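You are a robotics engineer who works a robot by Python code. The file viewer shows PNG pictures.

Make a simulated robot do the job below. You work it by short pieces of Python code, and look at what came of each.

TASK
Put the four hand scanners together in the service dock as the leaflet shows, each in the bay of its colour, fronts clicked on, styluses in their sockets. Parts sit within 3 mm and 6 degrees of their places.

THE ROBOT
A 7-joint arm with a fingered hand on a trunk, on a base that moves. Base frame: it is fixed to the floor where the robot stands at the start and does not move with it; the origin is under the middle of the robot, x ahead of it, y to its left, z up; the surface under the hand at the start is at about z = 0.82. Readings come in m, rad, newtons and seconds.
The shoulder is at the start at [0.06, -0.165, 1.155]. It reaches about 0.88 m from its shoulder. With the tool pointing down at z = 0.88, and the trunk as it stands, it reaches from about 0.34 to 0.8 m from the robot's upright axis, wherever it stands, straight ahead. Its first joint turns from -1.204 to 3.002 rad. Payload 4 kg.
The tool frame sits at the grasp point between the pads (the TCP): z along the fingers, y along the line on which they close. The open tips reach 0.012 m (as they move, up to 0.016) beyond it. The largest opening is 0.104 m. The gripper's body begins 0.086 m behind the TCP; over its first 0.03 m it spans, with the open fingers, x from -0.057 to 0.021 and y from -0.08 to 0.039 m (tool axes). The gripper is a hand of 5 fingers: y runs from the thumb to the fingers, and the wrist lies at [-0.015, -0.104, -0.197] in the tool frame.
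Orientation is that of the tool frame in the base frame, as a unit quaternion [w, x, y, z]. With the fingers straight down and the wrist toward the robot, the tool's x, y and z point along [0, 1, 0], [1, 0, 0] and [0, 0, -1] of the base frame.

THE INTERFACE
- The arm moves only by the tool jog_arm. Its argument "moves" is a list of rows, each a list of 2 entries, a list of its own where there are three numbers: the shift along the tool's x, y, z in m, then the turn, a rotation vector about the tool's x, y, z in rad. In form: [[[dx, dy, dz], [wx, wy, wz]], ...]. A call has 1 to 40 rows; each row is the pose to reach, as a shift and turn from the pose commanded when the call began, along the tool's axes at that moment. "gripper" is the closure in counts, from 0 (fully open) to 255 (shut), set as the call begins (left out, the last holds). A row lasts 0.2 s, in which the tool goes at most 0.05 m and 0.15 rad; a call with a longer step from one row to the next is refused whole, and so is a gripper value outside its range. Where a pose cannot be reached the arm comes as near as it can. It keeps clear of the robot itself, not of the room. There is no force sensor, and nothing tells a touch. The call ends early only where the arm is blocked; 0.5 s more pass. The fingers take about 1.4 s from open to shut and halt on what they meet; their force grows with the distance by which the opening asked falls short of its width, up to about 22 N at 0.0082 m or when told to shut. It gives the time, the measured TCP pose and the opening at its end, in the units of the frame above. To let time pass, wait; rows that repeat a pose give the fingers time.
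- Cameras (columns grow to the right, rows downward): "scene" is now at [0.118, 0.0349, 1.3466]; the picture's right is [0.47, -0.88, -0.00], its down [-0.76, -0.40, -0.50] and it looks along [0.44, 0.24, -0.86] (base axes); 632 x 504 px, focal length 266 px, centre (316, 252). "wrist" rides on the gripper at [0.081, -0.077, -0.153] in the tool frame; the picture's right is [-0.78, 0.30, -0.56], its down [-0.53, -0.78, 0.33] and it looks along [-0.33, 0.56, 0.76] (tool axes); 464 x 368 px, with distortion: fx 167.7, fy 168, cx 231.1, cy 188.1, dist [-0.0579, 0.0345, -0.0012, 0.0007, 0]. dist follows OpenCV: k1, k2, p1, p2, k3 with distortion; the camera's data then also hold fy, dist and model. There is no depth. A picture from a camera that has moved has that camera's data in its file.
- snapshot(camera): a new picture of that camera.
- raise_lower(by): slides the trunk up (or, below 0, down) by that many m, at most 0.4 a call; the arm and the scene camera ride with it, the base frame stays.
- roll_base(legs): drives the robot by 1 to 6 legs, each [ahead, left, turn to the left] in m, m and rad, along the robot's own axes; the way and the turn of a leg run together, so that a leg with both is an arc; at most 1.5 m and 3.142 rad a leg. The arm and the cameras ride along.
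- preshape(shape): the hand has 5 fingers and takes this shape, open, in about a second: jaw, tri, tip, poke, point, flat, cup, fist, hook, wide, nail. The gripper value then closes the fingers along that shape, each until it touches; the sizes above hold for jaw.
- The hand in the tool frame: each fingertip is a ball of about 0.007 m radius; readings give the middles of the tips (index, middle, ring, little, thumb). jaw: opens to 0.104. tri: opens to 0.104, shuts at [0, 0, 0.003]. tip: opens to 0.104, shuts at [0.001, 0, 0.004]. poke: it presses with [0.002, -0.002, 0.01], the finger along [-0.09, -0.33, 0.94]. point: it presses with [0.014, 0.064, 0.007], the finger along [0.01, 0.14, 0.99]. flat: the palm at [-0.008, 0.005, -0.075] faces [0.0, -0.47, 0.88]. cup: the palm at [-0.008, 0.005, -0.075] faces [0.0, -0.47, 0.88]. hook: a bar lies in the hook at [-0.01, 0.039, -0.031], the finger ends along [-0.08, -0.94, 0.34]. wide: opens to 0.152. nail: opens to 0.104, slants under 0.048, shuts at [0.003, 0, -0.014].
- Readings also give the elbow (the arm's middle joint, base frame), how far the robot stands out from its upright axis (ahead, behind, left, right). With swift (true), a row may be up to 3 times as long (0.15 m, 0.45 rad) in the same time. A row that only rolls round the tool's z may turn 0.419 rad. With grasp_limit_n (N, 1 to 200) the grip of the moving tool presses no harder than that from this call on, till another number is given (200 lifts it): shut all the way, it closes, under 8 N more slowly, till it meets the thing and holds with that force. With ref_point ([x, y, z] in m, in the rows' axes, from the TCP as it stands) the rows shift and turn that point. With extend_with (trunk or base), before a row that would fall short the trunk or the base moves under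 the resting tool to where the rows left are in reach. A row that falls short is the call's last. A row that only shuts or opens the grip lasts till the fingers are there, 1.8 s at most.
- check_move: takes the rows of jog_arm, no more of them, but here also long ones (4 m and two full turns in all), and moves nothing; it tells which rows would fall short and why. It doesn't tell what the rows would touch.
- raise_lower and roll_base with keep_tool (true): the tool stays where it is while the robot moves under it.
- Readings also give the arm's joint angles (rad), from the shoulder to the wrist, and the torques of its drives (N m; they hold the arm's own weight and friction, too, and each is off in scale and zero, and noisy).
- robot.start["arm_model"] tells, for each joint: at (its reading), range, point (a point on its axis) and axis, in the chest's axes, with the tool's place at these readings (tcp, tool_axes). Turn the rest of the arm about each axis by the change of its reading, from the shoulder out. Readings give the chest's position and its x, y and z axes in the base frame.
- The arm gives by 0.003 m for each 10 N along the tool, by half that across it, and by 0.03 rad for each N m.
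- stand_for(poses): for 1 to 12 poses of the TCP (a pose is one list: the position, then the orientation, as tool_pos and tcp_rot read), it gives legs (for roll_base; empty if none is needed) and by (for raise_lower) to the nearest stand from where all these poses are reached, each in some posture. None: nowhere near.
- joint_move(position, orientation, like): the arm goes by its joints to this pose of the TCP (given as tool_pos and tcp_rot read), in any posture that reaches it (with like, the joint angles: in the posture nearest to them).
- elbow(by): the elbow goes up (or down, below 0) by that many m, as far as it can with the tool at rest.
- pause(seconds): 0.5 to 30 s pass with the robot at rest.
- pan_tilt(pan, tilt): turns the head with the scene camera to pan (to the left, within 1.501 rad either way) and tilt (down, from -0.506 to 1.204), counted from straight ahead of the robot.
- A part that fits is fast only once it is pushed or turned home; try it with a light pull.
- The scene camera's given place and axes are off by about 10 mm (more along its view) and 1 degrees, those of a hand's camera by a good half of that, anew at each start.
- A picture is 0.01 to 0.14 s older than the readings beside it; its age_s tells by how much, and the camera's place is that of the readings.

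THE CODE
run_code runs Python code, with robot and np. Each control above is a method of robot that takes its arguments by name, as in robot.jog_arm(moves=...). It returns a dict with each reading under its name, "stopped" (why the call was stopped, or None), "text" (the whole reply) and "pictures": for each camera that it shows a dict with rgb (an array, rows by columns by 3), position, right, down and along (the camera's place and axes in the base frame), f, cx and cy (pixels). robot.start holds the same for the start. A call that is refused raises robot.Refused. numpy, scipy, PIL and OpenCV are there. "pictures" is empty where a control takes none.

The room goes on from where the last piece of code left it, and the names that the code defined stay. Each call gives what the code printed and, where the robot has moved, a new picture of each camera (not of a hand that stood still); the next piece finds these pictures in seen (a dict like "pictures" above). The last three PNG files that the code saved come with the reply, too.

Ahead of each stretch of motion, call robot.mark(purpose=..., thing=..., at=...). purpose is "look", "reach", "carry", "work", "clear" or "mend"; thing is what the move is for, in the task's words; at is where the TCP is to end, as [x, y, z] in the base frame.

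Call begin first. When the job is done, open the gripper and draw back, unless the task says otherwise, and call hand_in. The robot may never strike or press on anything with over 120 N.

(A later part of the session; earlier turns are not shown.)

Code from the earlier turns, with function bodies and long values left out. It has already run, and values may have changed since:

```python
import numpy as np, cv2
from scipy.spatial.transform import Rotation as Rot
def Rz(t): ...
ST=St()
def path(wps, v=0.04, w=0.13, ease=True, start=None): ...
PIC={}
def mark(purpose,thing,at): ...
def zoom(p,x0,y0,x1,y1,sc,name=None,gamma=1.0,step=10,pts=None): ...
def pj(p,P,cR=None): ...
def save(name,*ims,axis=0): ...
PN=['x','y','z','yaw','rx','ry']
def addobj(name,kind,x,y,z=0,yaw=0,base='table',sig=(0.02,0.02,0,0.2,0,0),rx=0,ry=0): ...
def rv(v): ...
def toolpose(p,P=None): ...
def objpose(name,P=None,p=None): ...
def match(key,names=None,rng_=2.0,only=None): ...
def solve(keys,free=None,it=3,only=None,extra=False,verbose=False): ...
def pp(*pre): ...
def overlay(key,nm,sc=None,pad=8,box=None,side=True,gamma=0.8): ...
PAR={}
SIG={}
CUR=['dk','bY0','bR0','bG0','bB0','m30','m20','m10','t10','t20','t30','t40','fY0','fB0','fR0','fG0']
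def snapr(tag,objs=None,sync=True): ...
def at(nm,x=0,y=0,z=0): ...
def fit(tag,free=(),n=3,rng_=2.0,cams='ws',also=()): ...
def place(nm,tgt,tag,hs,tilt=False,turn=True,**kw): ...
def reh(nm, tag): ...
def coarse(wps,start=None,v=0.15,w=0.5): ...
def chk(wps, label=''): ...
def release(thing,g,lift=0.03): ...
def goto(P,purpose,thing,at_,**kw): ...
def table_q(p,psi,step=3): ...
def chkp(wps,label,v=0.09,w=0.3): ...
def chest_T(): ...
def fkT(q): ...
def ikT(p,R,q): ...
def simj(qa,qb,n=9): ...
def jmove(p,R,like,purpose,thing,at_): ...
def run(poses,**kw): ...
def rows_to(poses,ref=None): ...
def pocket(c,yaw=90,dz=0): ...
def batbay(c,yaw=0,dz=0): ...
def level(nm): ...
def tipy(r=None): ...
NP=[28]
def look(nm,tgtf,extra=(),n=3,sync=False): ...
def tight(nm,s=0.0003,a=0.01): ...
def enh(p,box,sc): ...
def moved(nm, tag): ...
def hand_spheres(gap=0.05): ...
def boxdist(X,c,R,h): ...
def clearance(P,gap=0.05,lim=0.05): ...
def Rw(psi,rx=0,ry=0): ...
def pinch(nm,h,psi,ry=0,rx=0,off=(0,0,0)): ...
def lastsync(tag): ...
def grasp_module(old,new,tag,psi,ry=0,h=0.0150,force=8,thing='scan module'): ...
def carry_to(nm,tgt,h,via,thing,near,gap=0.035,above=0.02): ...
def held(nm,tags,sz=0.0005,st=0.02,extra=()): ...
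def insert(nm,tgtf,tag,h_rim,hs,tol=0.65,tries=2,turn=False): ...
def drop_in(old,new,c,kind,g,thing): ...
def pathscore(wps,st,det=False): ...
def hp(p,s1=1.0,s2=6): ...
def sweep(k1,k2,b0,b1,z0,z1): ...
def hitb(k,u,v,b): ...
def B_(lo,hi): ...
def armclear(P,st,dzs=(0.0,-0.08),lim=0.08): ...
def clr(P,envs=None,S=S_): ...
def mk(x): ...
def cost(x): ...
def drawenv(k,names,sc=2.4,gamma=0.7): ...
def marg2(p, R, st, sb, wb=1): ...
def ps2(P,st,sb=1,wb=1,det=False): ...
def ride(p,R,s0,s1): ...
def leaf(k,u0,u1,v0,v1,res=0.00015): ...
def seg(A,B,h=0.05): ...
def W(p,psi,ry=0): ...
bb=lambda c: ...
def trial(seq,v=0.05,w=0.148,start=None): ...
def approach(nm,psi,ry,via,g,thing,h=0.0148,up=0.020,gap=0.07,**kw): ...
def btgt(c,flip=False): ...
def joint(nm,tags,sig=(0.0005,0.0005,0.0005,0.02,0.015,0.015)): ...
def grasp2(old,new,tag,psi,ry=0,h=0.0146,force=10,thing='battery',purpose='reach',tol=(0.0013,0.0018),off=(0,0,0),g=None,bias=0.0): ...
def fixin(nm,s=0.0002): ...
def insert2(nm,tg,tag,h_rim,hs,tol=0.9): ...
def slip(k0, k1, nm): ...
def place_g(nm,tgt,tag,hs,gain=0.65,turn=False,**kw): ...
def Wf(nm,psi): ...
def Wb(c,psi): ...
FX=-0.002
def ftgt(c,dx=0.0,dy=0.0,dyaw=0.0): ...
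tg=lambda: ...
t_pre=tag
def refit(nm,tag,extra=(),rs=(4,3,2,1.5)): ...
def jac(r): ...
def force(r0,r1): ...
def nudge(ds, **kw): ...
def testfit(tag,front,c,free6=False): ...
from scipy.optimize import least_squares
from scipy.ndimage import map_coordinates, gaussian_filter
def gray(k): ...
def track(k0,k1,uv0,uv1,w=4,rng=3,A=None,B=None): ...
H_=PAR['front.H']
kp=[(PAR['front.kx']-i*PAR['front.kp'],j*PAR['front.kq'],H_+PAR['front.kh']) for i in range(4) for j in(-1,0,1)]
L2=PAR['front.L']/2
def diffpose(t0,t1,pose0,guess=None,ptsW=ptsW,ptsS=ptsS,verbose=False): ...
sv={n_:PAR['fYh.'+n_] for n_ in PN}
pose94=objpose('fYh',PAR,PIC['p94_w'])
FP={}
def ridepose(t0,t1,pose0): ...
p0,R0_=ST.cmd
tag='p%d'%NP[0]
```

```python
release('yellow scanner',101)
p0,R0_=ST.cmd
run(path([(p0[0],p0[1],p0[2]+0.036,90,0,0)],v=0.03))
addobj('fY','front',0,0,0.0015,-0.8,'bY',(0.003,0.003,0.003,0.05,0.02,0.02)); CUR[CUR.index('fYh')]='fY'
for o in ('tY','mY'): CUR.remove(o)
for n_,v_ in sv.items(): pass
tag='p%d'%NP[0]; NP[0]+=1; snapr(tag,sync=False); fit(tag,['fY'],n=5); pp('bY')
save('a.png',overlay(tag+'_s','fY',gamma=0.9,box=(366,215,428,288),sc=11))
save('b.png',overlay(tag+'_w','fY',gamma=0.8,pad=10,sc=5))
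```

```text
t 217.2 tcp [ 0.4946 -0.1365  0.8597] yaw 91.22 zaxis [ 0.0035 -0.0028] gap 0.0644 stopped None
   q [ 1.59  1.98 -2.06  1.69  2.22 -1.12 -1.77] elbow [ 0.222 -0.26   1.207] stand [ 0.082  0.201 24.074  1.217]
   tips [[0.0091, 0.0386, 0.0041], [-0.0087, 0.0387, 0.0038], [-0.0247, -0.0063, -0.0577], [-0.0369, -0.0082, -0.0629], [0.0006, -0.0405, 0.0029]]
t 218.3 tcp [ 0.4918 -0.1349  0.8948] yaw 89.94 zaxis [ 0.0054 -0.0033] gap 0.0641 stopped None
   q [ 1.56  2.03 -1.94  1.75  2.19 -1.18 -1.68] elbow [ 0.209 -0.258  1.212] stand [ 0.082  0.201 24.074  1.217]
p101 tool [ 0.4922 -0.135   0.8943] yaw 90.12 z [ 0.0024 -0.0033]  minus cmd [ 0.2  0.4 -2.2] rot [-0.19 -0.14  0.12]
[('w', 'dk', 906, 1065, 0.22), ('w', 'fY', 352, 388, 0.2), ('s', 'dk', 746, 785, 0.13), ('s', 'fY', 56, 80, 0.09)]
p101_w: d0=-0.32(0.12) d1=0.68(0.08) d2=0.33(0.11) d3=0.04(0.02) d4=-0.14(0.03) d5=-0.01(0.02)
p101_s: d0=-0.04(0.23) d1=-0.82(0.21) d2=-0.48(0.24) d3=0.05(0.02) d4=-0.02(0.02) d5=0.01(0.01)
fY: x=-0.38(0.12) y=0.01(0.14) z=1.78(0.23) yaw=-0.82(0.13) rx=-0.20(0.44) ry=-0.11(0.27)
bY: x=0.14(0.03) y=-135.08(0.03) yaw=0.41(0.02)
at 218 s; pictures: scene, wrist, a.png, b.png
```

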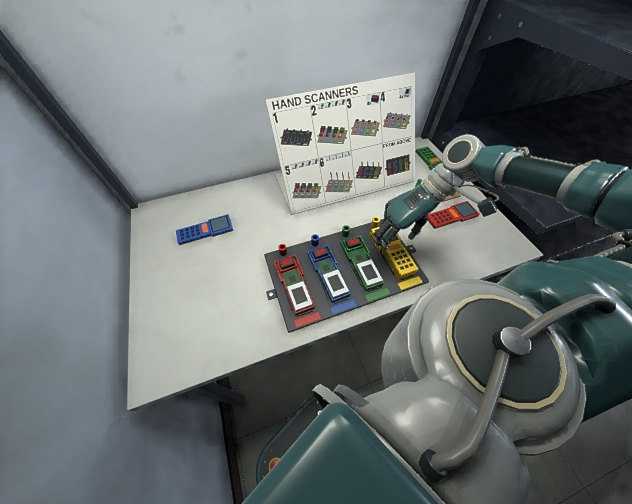

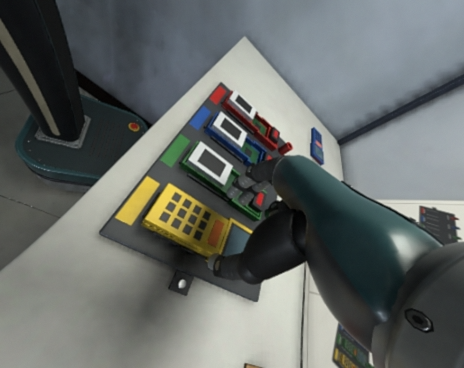

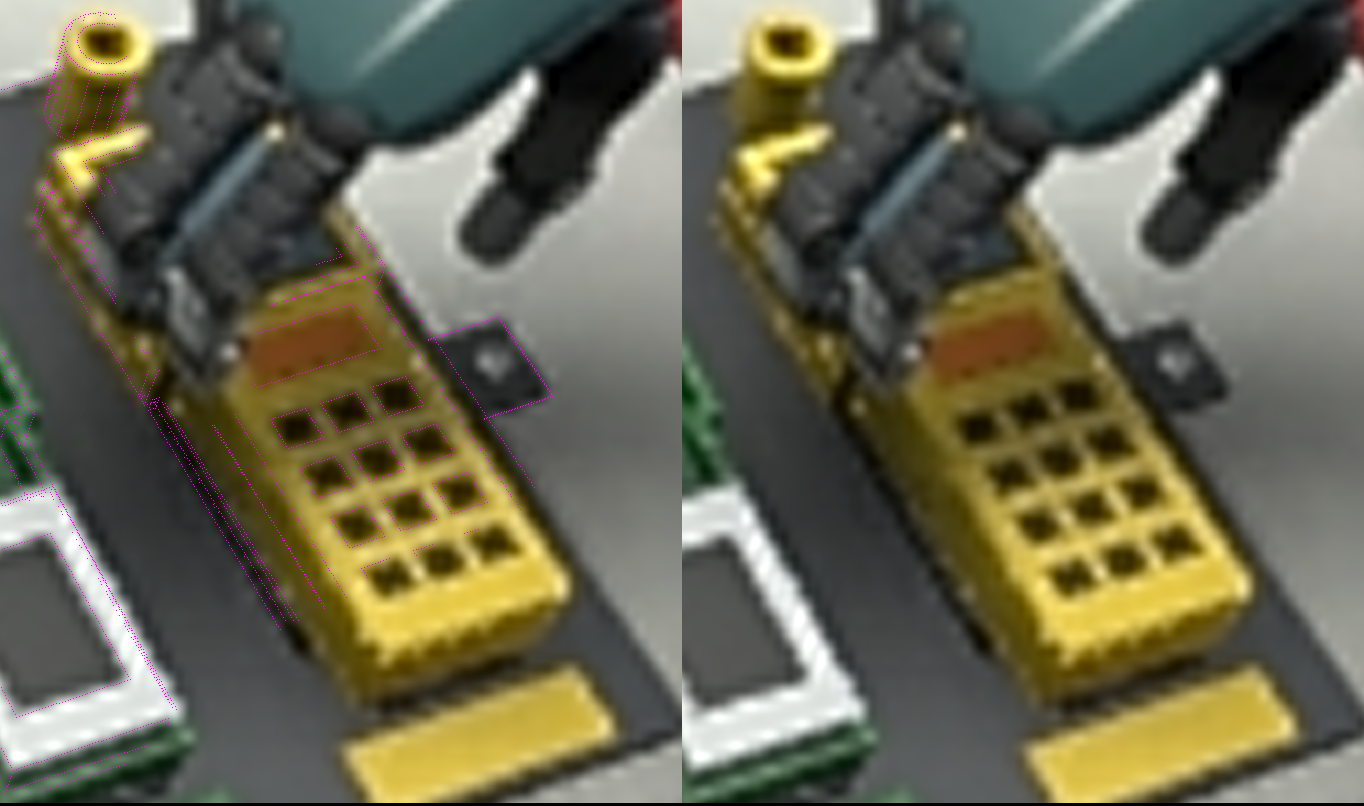

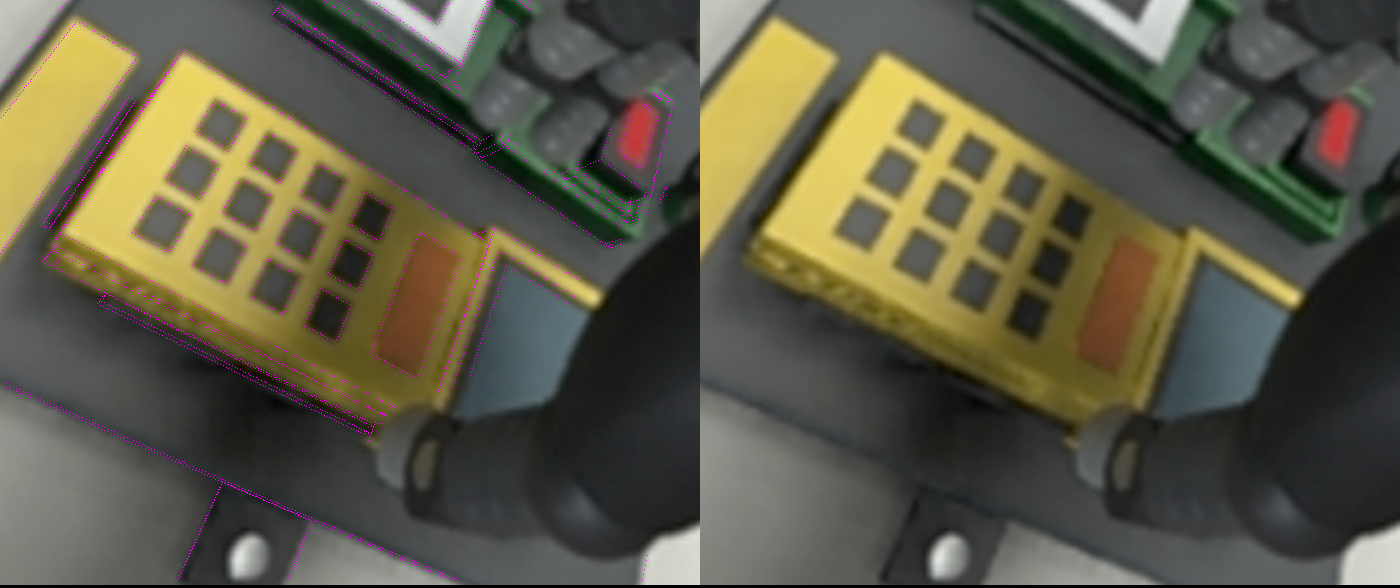

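```python
lastsync(tag)
G=at('fR0',FX,0,0.011)
P=path([(0.495,-0.25,0.905,48,0,0),(0.535,-0.362,0.89,4,0,0),(G[0]-0.003,G[1],G[2]+0.024,-0.3,0,0)],v=0.045,w=0.145); clearance(P,0.064); print(len(P))
clearance([(G,Rw(-0.3,0,0))],0.062)
goto(P,'reach','red front',G)
tag=look('fR0',None,extra=['fY'])
save('a.png',overlay(tag+'_w','fR0',gamma=0.8))
save('b.png',overlay(tag+'_s','fY',gamma=0.9,box=(366,215,428,288),sc=11))
```

```text
clearance {'styli': (0.01, 12, [0.01, 0.06, -0.03])}
13
clearance {'styli': (0.008, 0, [0.01, 0.05, -0.03])}
t 221.4 tcp [ 0.5503 -0.3733  0.8599] yaw -0.37 zaxis [-0.0066  0.0029] gap 0.0642 stopped None
   q [ 1.5   2.07 -2.06  1.32  2.24 -0.49 -0.74] elbow [ 0.194 -0.258  1.218] stand [ 0.082  0.202 24.074  1.218]
p102 tool [ 0.5501 -0.3732  0.86  ] yaw -0.37 z [-0.0064  0.0036]  minus cmd [-0.9 -1.7  2.1] rot [ 0.2   0.37 -0.07]
[('w', 'dk', 295, 315, 0.29), ('w', 'fY', 4, 4, 0.56), ('w', 'fR0', 359, 430, 0.24), ('s', 'dk', 771, 806, 0.13), ('s', 'fY', 190, 197, 0.07), ('s', 'fR0', 137, 152, 0.12)]
p102_w: d0=0.54(0.12) d1=0.80(0.16) d2=0.03(0.16) d3=0.05(0.03) d4=-0.06(0.03) d5=-0.03(0.03)
p102_s: d0=0.30(0.22) d1=-0.99(0.18) d2=-0.81(0.23) d3=0.05(0.01) d4=-0.02(0.02) d5=0.02(0.01)
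fR0: x=554.69(0.12) y=-373.17(0.11) yaw=-90.41(0.10)
fY: x=-0.60(0.41) y=0.53(0.45) z=2.52(0.76) yaw=-0.77(0.26) rx=0.24(0.49) ry=0.04(0.33)
at 221 s; pictures: scene, wrist, a.png, b.png
```

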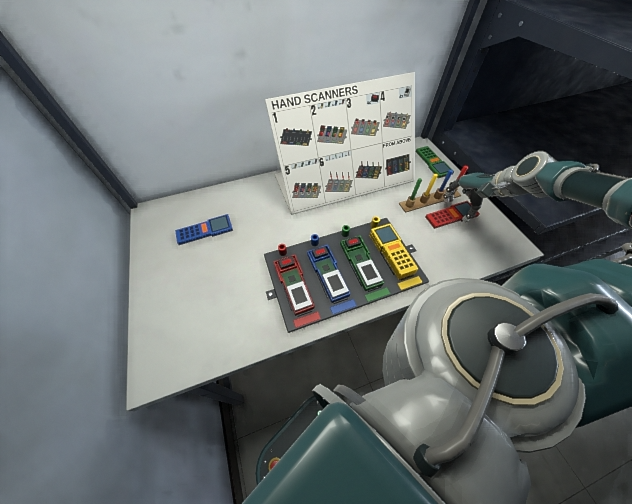

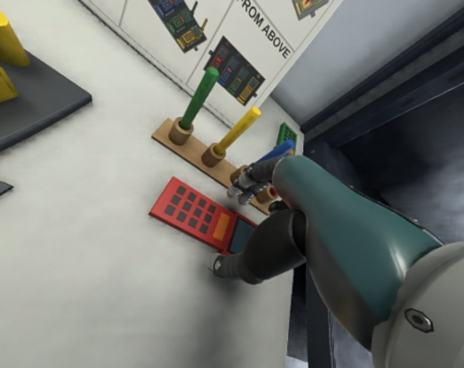

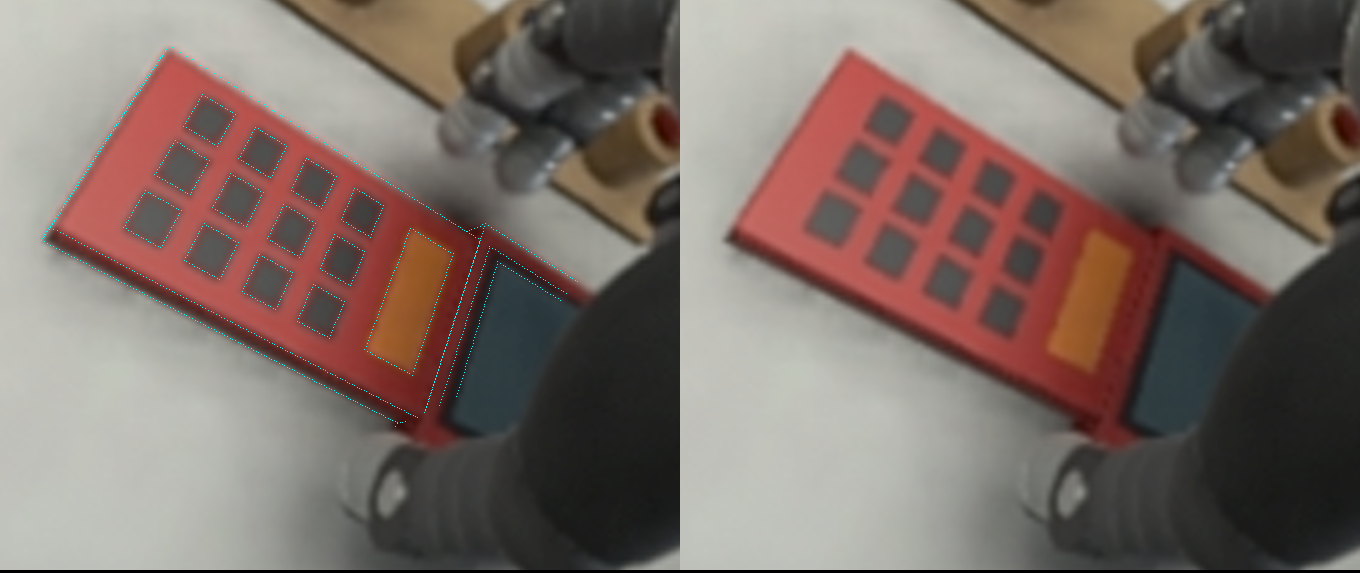

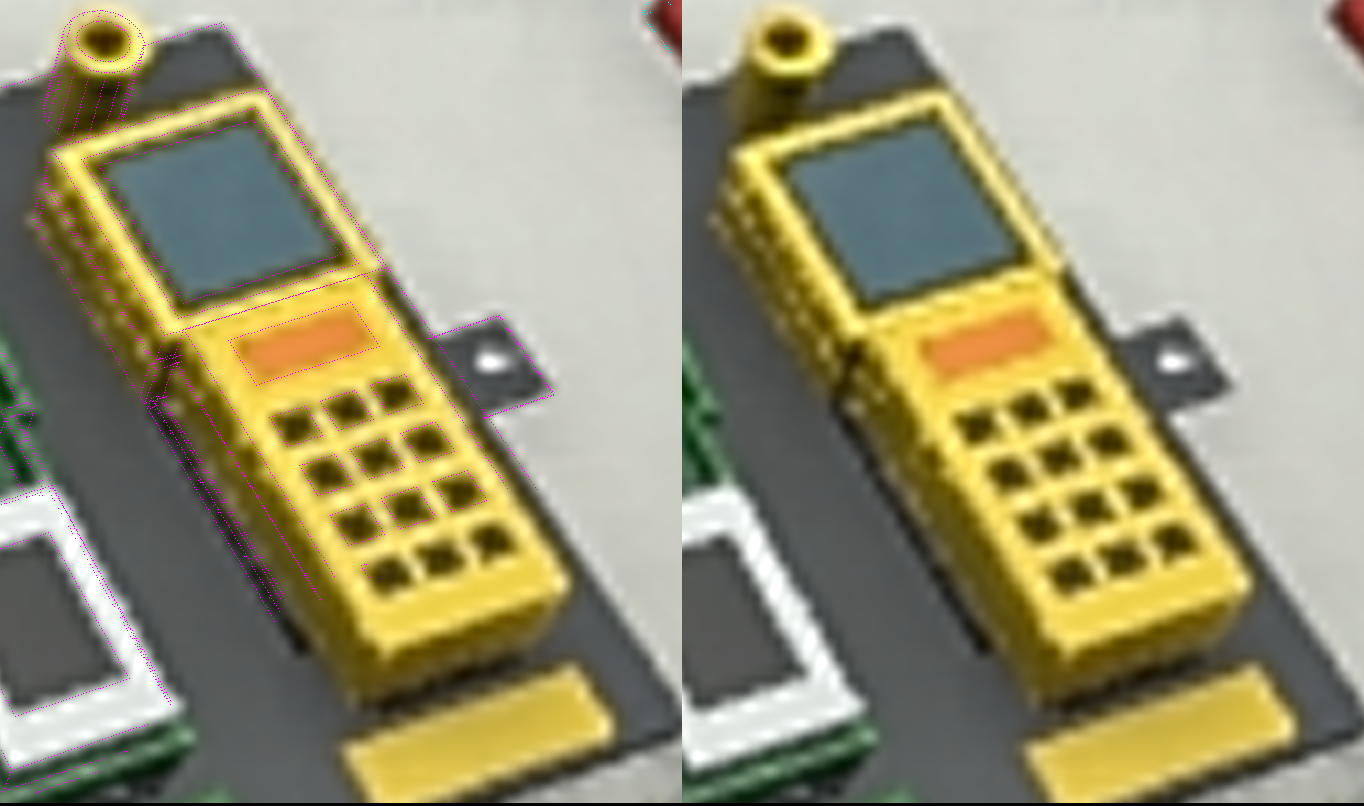

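```python
PAR['fY.z']=0.0018; PAR['fY.x']=-0.0004; PAR['fY.y']=0.0001
tag=grasp2('fR0','fRh',tag,-0.4,0,h=0.0078,force=20,thing='red front',g=108,tol=(0.0009,0.003),off=(FX-0.0005,-0.0005,0))
save('a.png',overlay(tag+'_w',[o for o in CUR if o[:2]=='fR'][0],gamma=0.8))
```

```text
t 222.6 tcp [ 0.5542 -0.3697  0.8323] yaw -0.11 zaxis [0.0034 0.0021] gap 0.0604 stopped None
   q [ 1.61  2.04 -2.18  1.28  2.27 -0.45 -0.8 ] elbow [ 0.202 -0.26   1.202] stand [ 0.082  0.202 24.074  1.218]
p103 tool [ 0.5551 -0.3694  0.8327] yaw -0.20 z [0.0026 0.0036]  minus cmd [ 0.9  1.3 -1.2] rot [ 0.21 -0.15  0.2 ]
[('w', 'dk', 204, 208, 0.14), ('w', 'fR0', 347, 400, 0.24), ('s', 'dk', 772, 813, 0.12), ('s', 'fR0', 89, 107, 0.09)]
p103_w: d0=-1.91(0.14) d1=-0.17(0.18) d2=-0.13(0.16) d3=-0.03(0.03) d4=-0.01(0.03) d5=-0.02(0.03)
p103_s: d0=0.15(0.21) d1=-0.83(0.18) d2=-0.53(0.22) d3=0.05(0.01) d4=-0.02(0.02) d5=0.00(0.01)
fR0: x=554.18(0.16) y=-373.29(0.13) yaw=-90.34(0.12)
   off the grasp point [ 0.4  1.5 -0.9]
t 224.1 tcp [ 0.5542 -0.3699  0.8323] yaw -0.11 zaxis [0.0034 0.0021] gap 0.0402 stopped None
   q [ 1.61  2.04 -2.18  1.28  2.27 -0.45 -0.8 ] elbow [ 0.202 -0.26   1.202] stand [ 0.082  0.202 24.07   1.218]
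   tips [[0.0087, 0.027, 0.0043], [-0.008, 0.0272, 0.0044], [-0.0246, -0.0066, -0.0604], [-0.0362, -0.0078, -0.0653], [0.0003, -0.0298, 0.0034]]
p104 tool [ 0.5551 -0.3696  0.8327] yaw -0.22 z [0.0025 0.0031]  minus cmd [ 0.9  1.  -1.2] rot [ 0.18 -0.14  0.18]
[('w', 'dk', 194, 201, 0.14), ('w', 'fR0', 329, 367, 0.28), ('s', 'dk', 772, 818, 0.12), ('s', 'fR0', 75, 86, 0.09)]
p104_w: d0=-1.51(0.14) d1=-0.27(0.18) d2=-0.08(0.16) d3=-0.03(0.03) d4=-0.01(0.03) d5=-0.00(0.03)
p104_s: d0=0.08(0.21) d1=-0.88(0.18) d2=-0.55(0.22) d3=0.05(0.01) d4=-0.02(0.02) d5=-0.00(0.01)
fR0: x=553.08(0.15) y=-373.43(0.13) yaw=-90.23(0.10)
fRh: x=-3.85(0.00) y=1.39(0.00) z=-10.17(0.00) yaw=180.00(0.00) rx=0.15(0.00) ry=0.15(0.00)
tipy 0.0013500000000000005
at 224 s; pictures: scene, wrist, a.png
```

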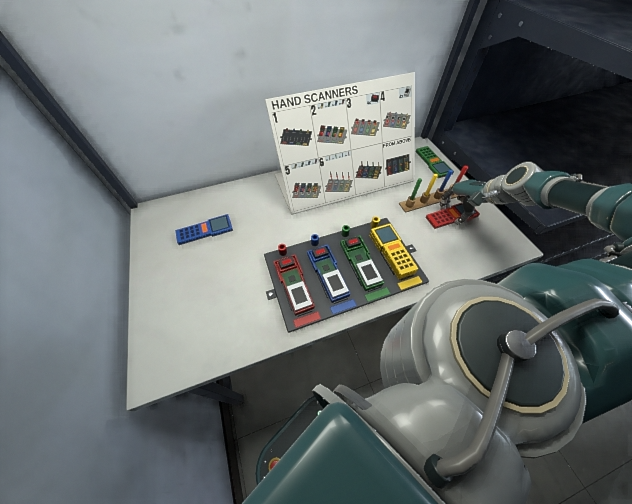

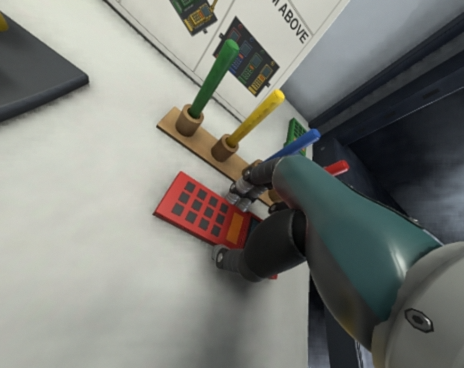

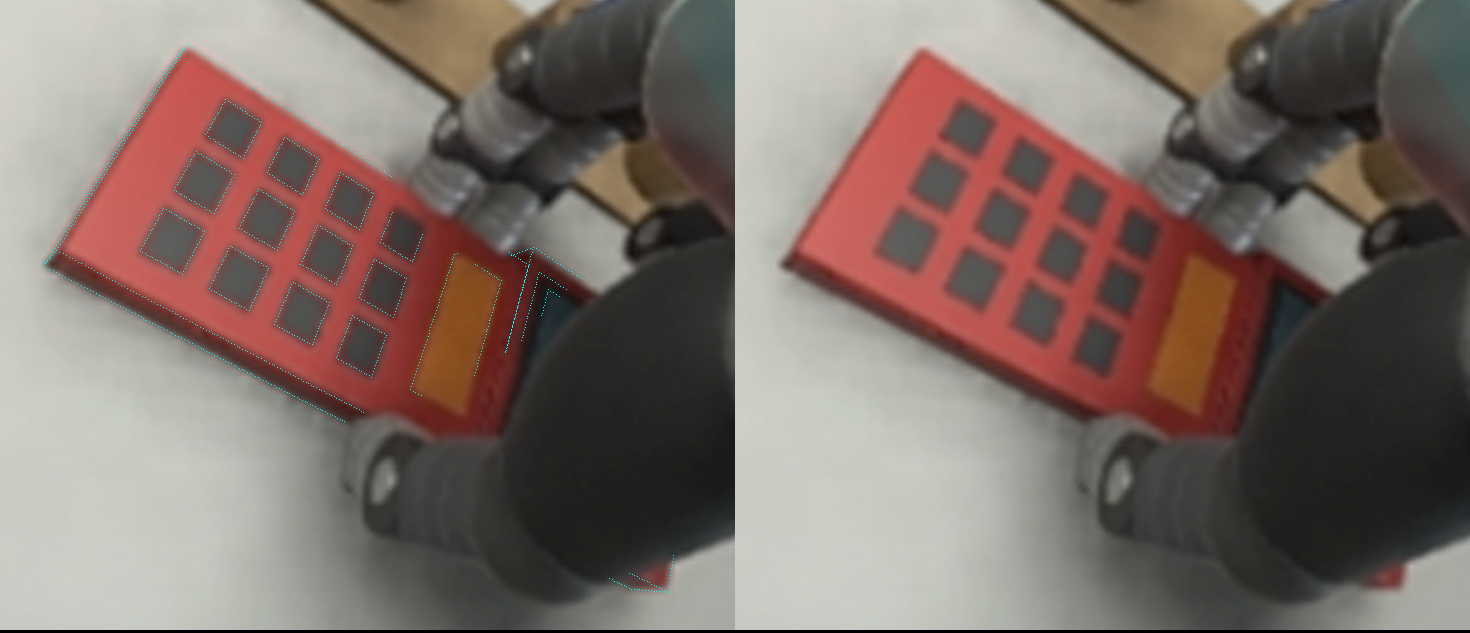

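```python
ks=['p92_w','p93_w','p94_w','p101_w','p92_s','p94_s','p101_s','p102_s','p103_s','p104_s']
for o in ('bR','bB','bG'): SIG[o+'.x']=SIG[o+'.y']=0.002; SIG[o+'.yaw']=0.03
for o in ('tR','tB','tG'): PAR[o+'.z']=0.0015; SIG[o+'.z']=0; SIG[o+'.x']=SIG[o+'.y']=0.001
for i in range(2):
    for k in ks: match(k,rng_=1.5)
    s_=solve(ks,free=ks+['bR','bB','bG','tR','tB','tG'],it=2)
pp('bR','bB','bG','tR','tB','tG')
BX=(-PAR['back.L']/2+PAR['back.w']+PAR['back.dx'])/2; print(BX)
lastsync(tag); p0=ST.cmd[0]; t_grip=tag
tg=lambda:ftgt('R',0.0,0.0003)
carry_to('fRh',tg(),0.019,[(p0[0]-0.004,p0[1]+0.001,0.86,0,0,0),(0.51,-0.29,0.905,14,0,0),(0.495,-0.04,0.912,62,0,0)],'red front',near=90,gap=0.045,above=0.014)
fixin('fRh',0.0008); SIG['fRh.ry']=SIG['fRh.rx']=0.05; SIG['fRh.yaw']=0.03
tag,d,e=look('fRh',tg)
save('a.png',overlay(tag+'_w','fRh',gamma=0.7,pad=14,sc=4.6),overlay(tag+'_s','fRh',gamma=0.7,pad=8,sc=8))
```

```text
bR: x=0.50(0.05) y=134.54(0.04) yaw=1.82(0.04)
bB: x=0.53(0.04) y=45.40(0.04) yaw=1.45(0.04)
bG: x=0.12(0.04) y=-45.30(0.03) yaw=-1.02(0.04)
tR: x=-39.78(0.08) y=0.79(0.08) z=1.50(0.48) yaw=-0.71(0.18)
tB: x=-38.98(0.06) y=-0.68(0.07) z=1.50(0.05) yaw=0.24(0.16)
tG: x=-40.04(0.06) y=-0.26(0.06) z=1.50(0.21) yaw=0.34(0.13)
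-0.03999835651213846
[ 0.493   0.1336  0.876  91.4107 -0.1488  0.1514]
clearance {'styli': (0.019, 0, [0.01, 0.05, -0.03])}
15 rows
t 227.6 tcp [0.494  0.1306 0.8717] yaw 91.22 zaxis [-0.0075 -0.0066] gap 0.039 stopped None
   q [ 1.24  1.55 -1.75  2.16  1.75 -0.64 -0.81] elbow [ 0.365 -0.22   1.208] stand [ 0.082  0.201 24.062  1.218]
p105 tool [0.4943 0.1304 0.8716] yaw 91.27 z [-0.0078 -0.0062]  minus cmd [ 1.3 -3.2 -4.4] rot [-0.5   0.29 -0.14]
[('w', 'dk', 690, 809, 0.25), ('w', 'fRh', 295, 339, 0.32), ('s', 'dk', 390, 404, 0.13), ('s', 'fRh', 80, 109, 0.1)]
p105_w: d0=-0.65(0.09) d1=0.07(0.10) d2=0.44(0.07) d3=0.07(0.03) d4=-0.19(0.03) d5=0.13(0.02)
p105_s: d0=0.21(0.26) d1=-0.63(0.29) d2=-0.30(0.26) d3=0.03(0.02) d4=-0.01(0.03) d5=0.02(0.02)
fRh: x=-4.09(0.13) y=1.42(0.21) z=-10.47(0.28) yaw=179.78(0.15) rx=0.31(0.36) ry=-0.47(0.24)
  fRh vs place: d(mm) [ 1.1  -3.49 14.72] rot xyz(deg) [-0.59  0.74 -0.23]
at 228 s; pictures: scene, wrist, a.png
```

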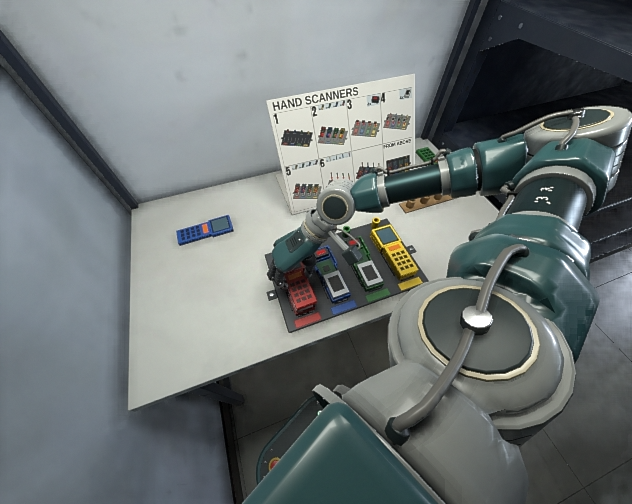

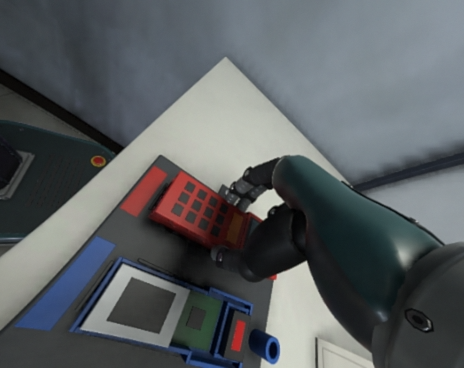

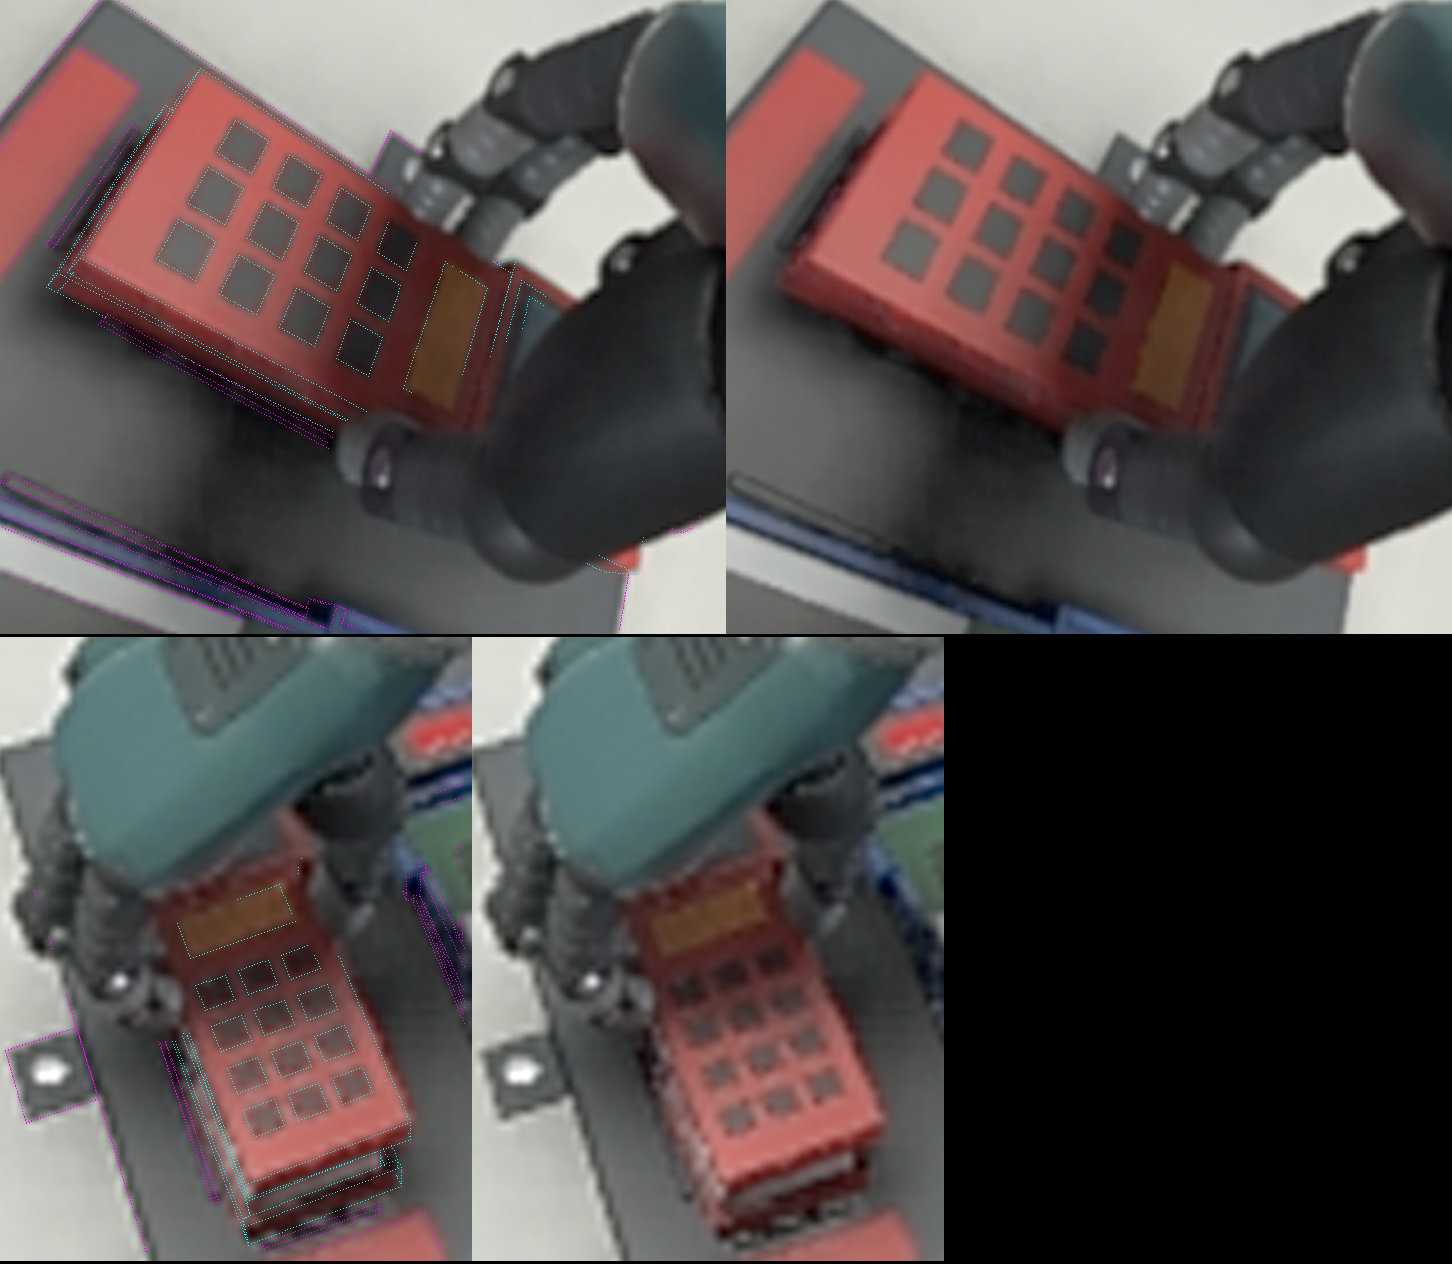

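```python
fixin('fRh',0.0003)
place_g('fRh',tg(),tag,[0.0140,0.0130],0.75); tag,d,e=look('fRh',tg)
if abs(d[0])<1.1 and abs(d[1])<0.9:
    place_g('fRh',tg(),tag,[0.010,0.007,0.0042],0.6); tag,d,e=look('fRh',tg)
```

```text
t 228.9 tcp [0.4943 0.133  0.8716] yaw 91.11 zaxis [-0.0047 -0.0031] gap 0.039 stopped None
   q [ 1.23  1.54 -1.76  2.16  1.74 -0.63 -0.8 ] elbow [ 0.365 -0.221  1.207] stand [ 0.083  0.201 24.074  1.218]
p106 tool [0.4942 0.1329 0.8717] yaw 91.18 z [-0.0045 -0.0059]  minus cmd [1.1 0.1 1.4] rot [-0.06 -0.   -0.22]
[('w', 'dk', 748, 951, 0.26), ('w', 'fRh', 316, 368, 0.27), ('s', 'dk', 394, 405, 0.12), ('s', 'fRh', 88, 107, 0.13)]
p106_w: d0=-0.19(0.08) d1=-0.02(0.10) d2=-1.17(0.06) d3=0.09(0.03) d4=-0.15(0.02) d5=0.12(0.01)
p106_s: d0=0.16(0.26) d1=-0.62(0.29) d2=-0.29(0.26) d3=0.03(0.02) d4=-0.00(0.03) d5=0.02(0.02)
fRh: x=-3.93(0.11) y=1.49(0.16) z=-10.42(0.20) yaw=179.55(0.14) rx=0.03(0.29) ry=-0.50(0.22)
  fRh vs place: d(mm) [ 0.89 -0.95 13.46] rot xyz(deg) [-0.28  0.61 -0.56]
at 229 s; pictures: scene, wrist
```

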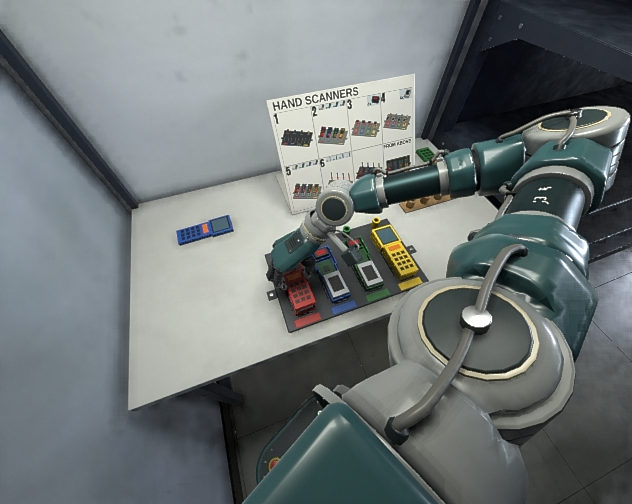

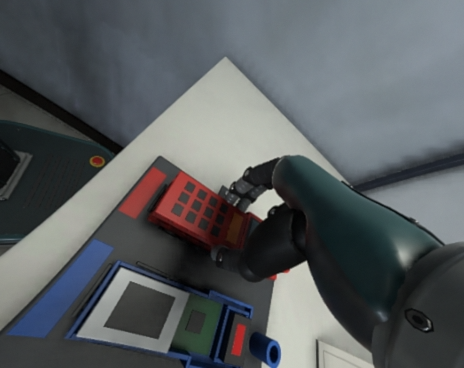

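```python
place_g('fRh',tg(),tag,[0.0122,0.0110],1.0); tag,d,e=look('fRh',tg)
if abs(d[0])<1.1 and abs(d[1]-40*np.radians(e[2])-0.5)<1.0:
    place_g('fRh',tg(),tag,[0.009,0.0065,0.0042],0.6); tag,d,e=look('fRh',tg)
save('a.png',overlay(tag+'_w','fRh',gamma=0.7,pad=14,sc=4.6),overlay(tag+'_s','fRh',gamma=0.7,pad=8,sc=8))
```

```text
t 229.5 tcp [0.4936 0.135  0.8701] yaw 91.11 zaxis [-0.0047 -0.0031] gap 0.039 stopped None
   q [ 1.23  1.54 -1.76  2.17  1.73 -0.62 -0.79] elbow [ 0.366 -0.22   1.206] stand [ 0.083  0.201 24.074  1.218]
p107 tool [0.4934 0.1351 0.8694] yaw 91.28 z [-0.0053 -0.0054]  minus cmd [0.5 1.3 1.2] rot [-0.06  0.2  -0.02]
[('w', 'dk', 744, 957, 0.19), ('w', 'fRh', 286, 348, 0.25), ('s', 'dk', 375, 389, 0.14), ('s', 'fRh', 93, 108, 0.14)]
p107_w: d0=-0.64(0.08) d1=-1.35(0.10) d2=0.54(0.06) d3=0.05(0.03) d4=-0.16(0.02) d5=-0.01(0.02)
p107_s: d0=0.11(0.26) d1=-0.70(0.29) d2=-0.27(0.26) d3=0.03(0.02) d4=-0.00(0.03) d5=0.01(0.02)
fRh: x=-3.74(0.12) y=1.86(0.16) z=-10.11(0.20) yaw=179.73(0.15) rx=-0.16(0.30) ry=-0.98(0.22)
  fRh vs place: d(mm) [-0.47 -0.31 12.34] rot xyz(deg) [-0.09  1.13 -0.41]
t 230.4 tcp [0.4932 0.1353 0.8614] yaw 91.22 zaxis [-0.0047 -0.0031] gap 0.039 stopped None
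   q [ 1.21  1.52 -1.77  2.15  1.72 -0.6  -0.8 ] elbow [ 0.371 -0.214  1.205] stand [ 0.083  0.201 24.074  1.218]
p108 tool [0.4926 0.1353 0.8609] yaw 91.23 z [-0.0059 -0.0058]  minus cmd [-0.3  1.3 -0.2] rot [-0.08  0.19 -0.04]
[('w', 'dk', 778, 984, 0.22), ('w', 'fRh', 314, 369, 0.35), ('s', 'dk', 376, 395, 0.14), ('s', 'fRh', 92, 102, 0.1)]
p108_w: d0=0.09(0.07) d1=-0.59(0.09) d2=-0.34(0.06) d3=0.08(0.03) d4=-0.12(0.02) d5=0.04(0.02)
p108_s: d0=0.05(0.26) d1=-0.76(0.29) d2=-0.28(0.26) d3=0.03(0.02) d4=-0.01(0.03) d5=0.02(0.02)
fRh: x=-3.50(0.12) y=1.91(0.17) z=-9.97(0.22) yaw=179.54(0.15) rx=0.15(0.34) ry=-0.74(0.26)
  fRh vs place: d(mm) [-1.2   0.52  3.32] rot xyz(deg) [-0.4   0.96 -0.59]
at 230 s; pictures: scene, wrist, a.png
```

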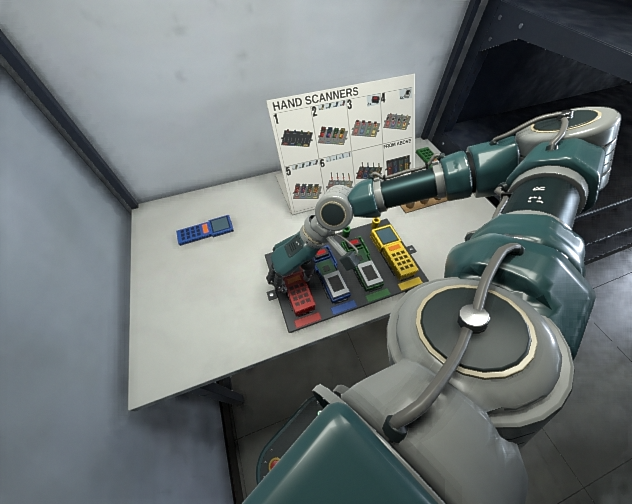

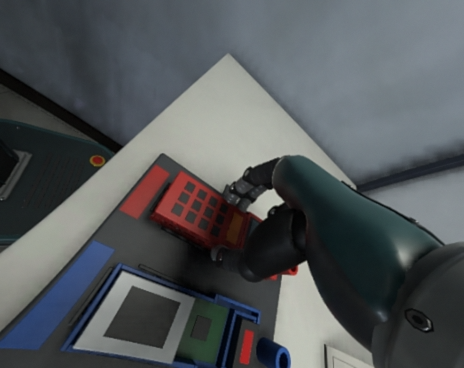

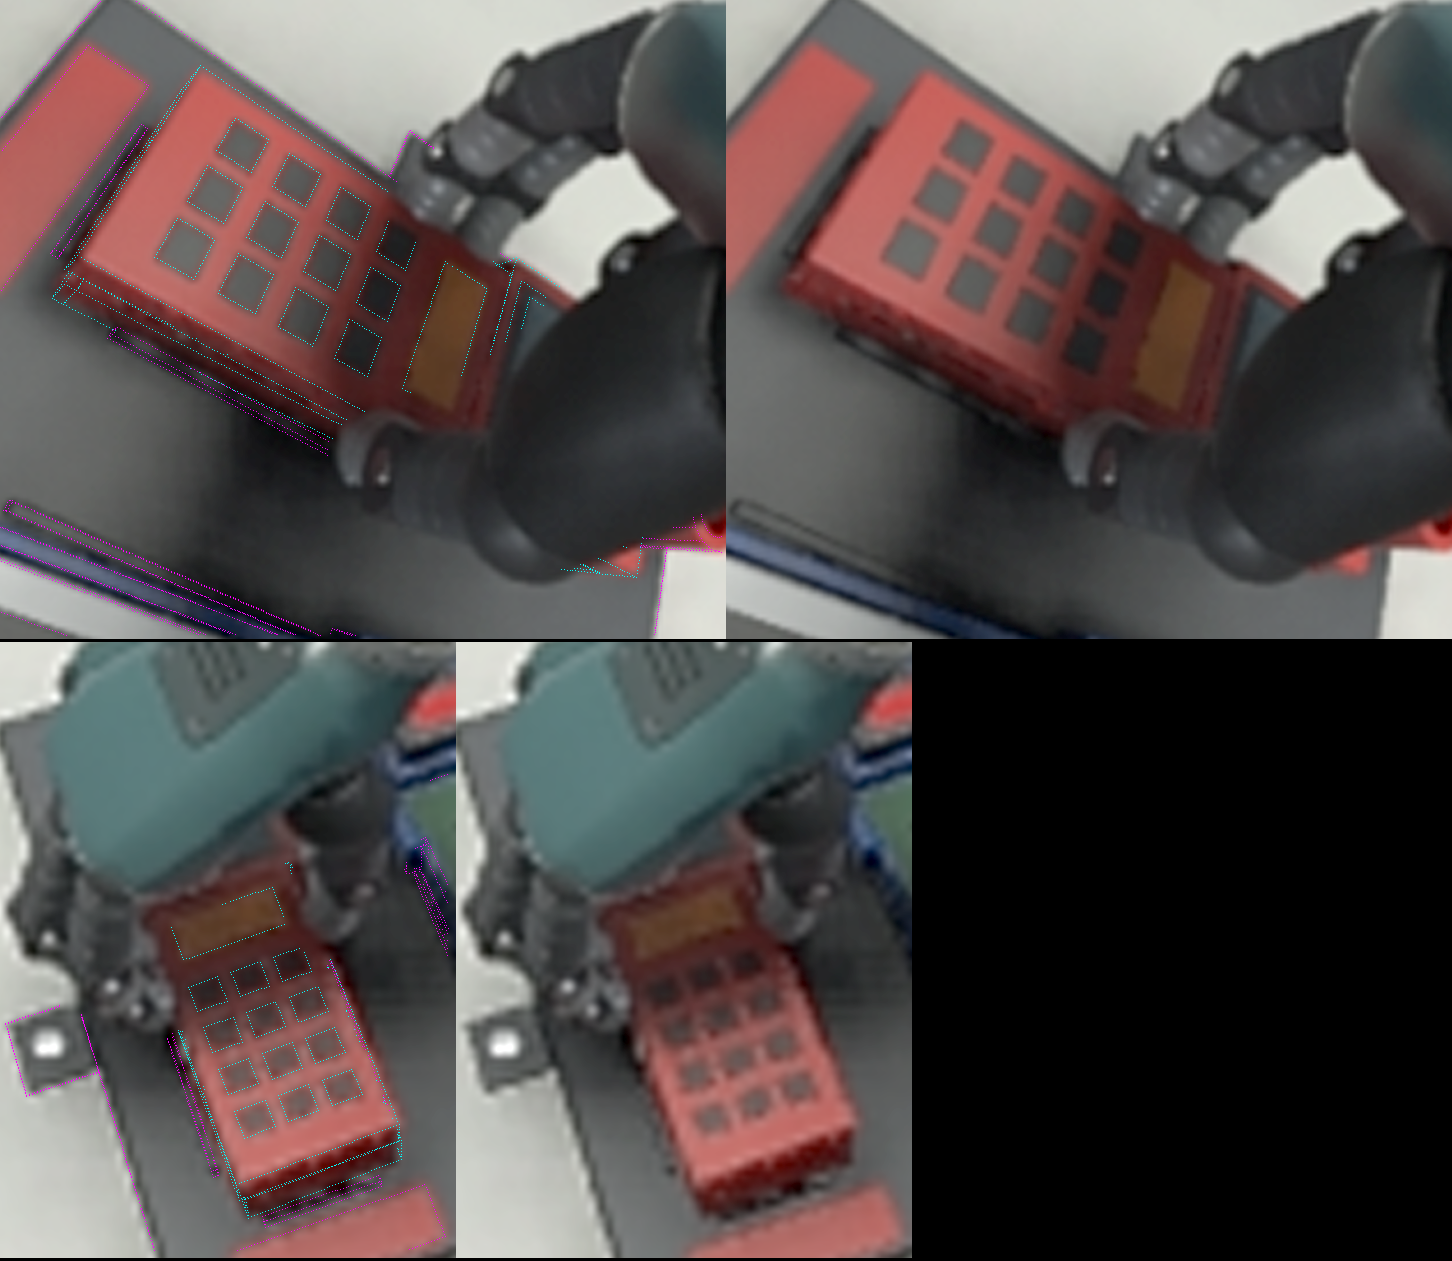

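```python
tg=lambda:ftgt('R')
mark('work','red front (press home)',at('bR',0,0,0.0255))
t_pre=tag; pose_pre=objpose('fRh',PAR,PIC[tag+'_w'])
place_g('fRh',tg(),tag,[0.0027,0.001,-0.0015,-0.004,-0.0063],0.75)
def snapfit():
    tag='p%d'%NP[0]; NP[0]+=1; snapr(tag,sync=False); fit(tag,[],n=3); return tag
tag=snapfit()
ptsS2=kp+[(-L2,-PAR['front.W']/2,H_),(-L2,PAR['front.W']/2,H_),(PAR['front.ox'],0.012,H_)]
FP[tag]=diffpose(t_pre,tag,pose_pre,(pose_pre[0]+[0.0005,-0.0005,-0.0015],pose_pre[1]),ptsS=ptsS2,verbose=True); force(PIC[t_pre+'_w']['r'],ST.r)
def relp(P_,tgt): d=tgt[1].T@(P_[0]-tgt[0])*1000; e=np.degrees(Rot.from_matrix(tgt[1].T@P_[1]).as_rotvec()); print('  vs place d',d.round(2),'rot',e.round(2)); return d,e
relp(FP[tag],tg())
save('b.png',*[zoom(PIC[k],140,165,250,265,6.2,gamma=0.6) for k in (t_pre+'_w',tag+'_w')],axis=1)
```

```text
t 231.7 tcp [0.4946 0.1353 0.8567] yaw 91.22 zaxis [0. 0.] gap 0.0394 stopped None
   q [ 1.2   1.52 -1.77  2.14  1.73 -0.58 -0.81] elbow [ 0.371 -0.216  1.204] stand [ 0.08   0.202 24.062  1.22 ]
p109 tool [0.4937 0.1358 0.8572] yaw 91.12 z [-0.0031 -0.0009]  minus cmd [0.6 1.7 6.7] rot [ 0.2  -0.04 -0.15]
[('w', 'dk', 793, 988, 0.19), ('s', 'dk', 369, 392, 0.14)]
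p109_w: d0=0.12(0.05) d1=-1.56(0.05) d2=-0.81(0.05) d3=0.04(0.02) d4=-0.16(0.02) d5=0.07(0.01)
p109_s: d0=0.04(0.26) d1=-0.64(0.29) d2=-0.22(0.26) d3=0.03(0.02) d4=-0.01(0.03) d5=0.02(0.02)
p109 n 32 rms 1.08 shift [ 0.35 -0.18 -1.61] ± [0.09 0.15 0.18] rot [ 0.56 -0.51 -0.01] ± [0.36 0.19 0.11]
force on the part (N) [  2.7   3.1 -18.3] torque [-0.01  0.01 -0.04]  z-levers [0.29 0.02 0.29 0.14 0.05 0.06 0.01] dtau [-4.23 -1.52 -3.63 -2.57 -1.13 -0.27 -0.1 ]
  vs place d [-0.86  0.64  1.71] rot [ 0.15  0.44 -0.61]
at 232 s; pictures: scene, wrist, b.png
```

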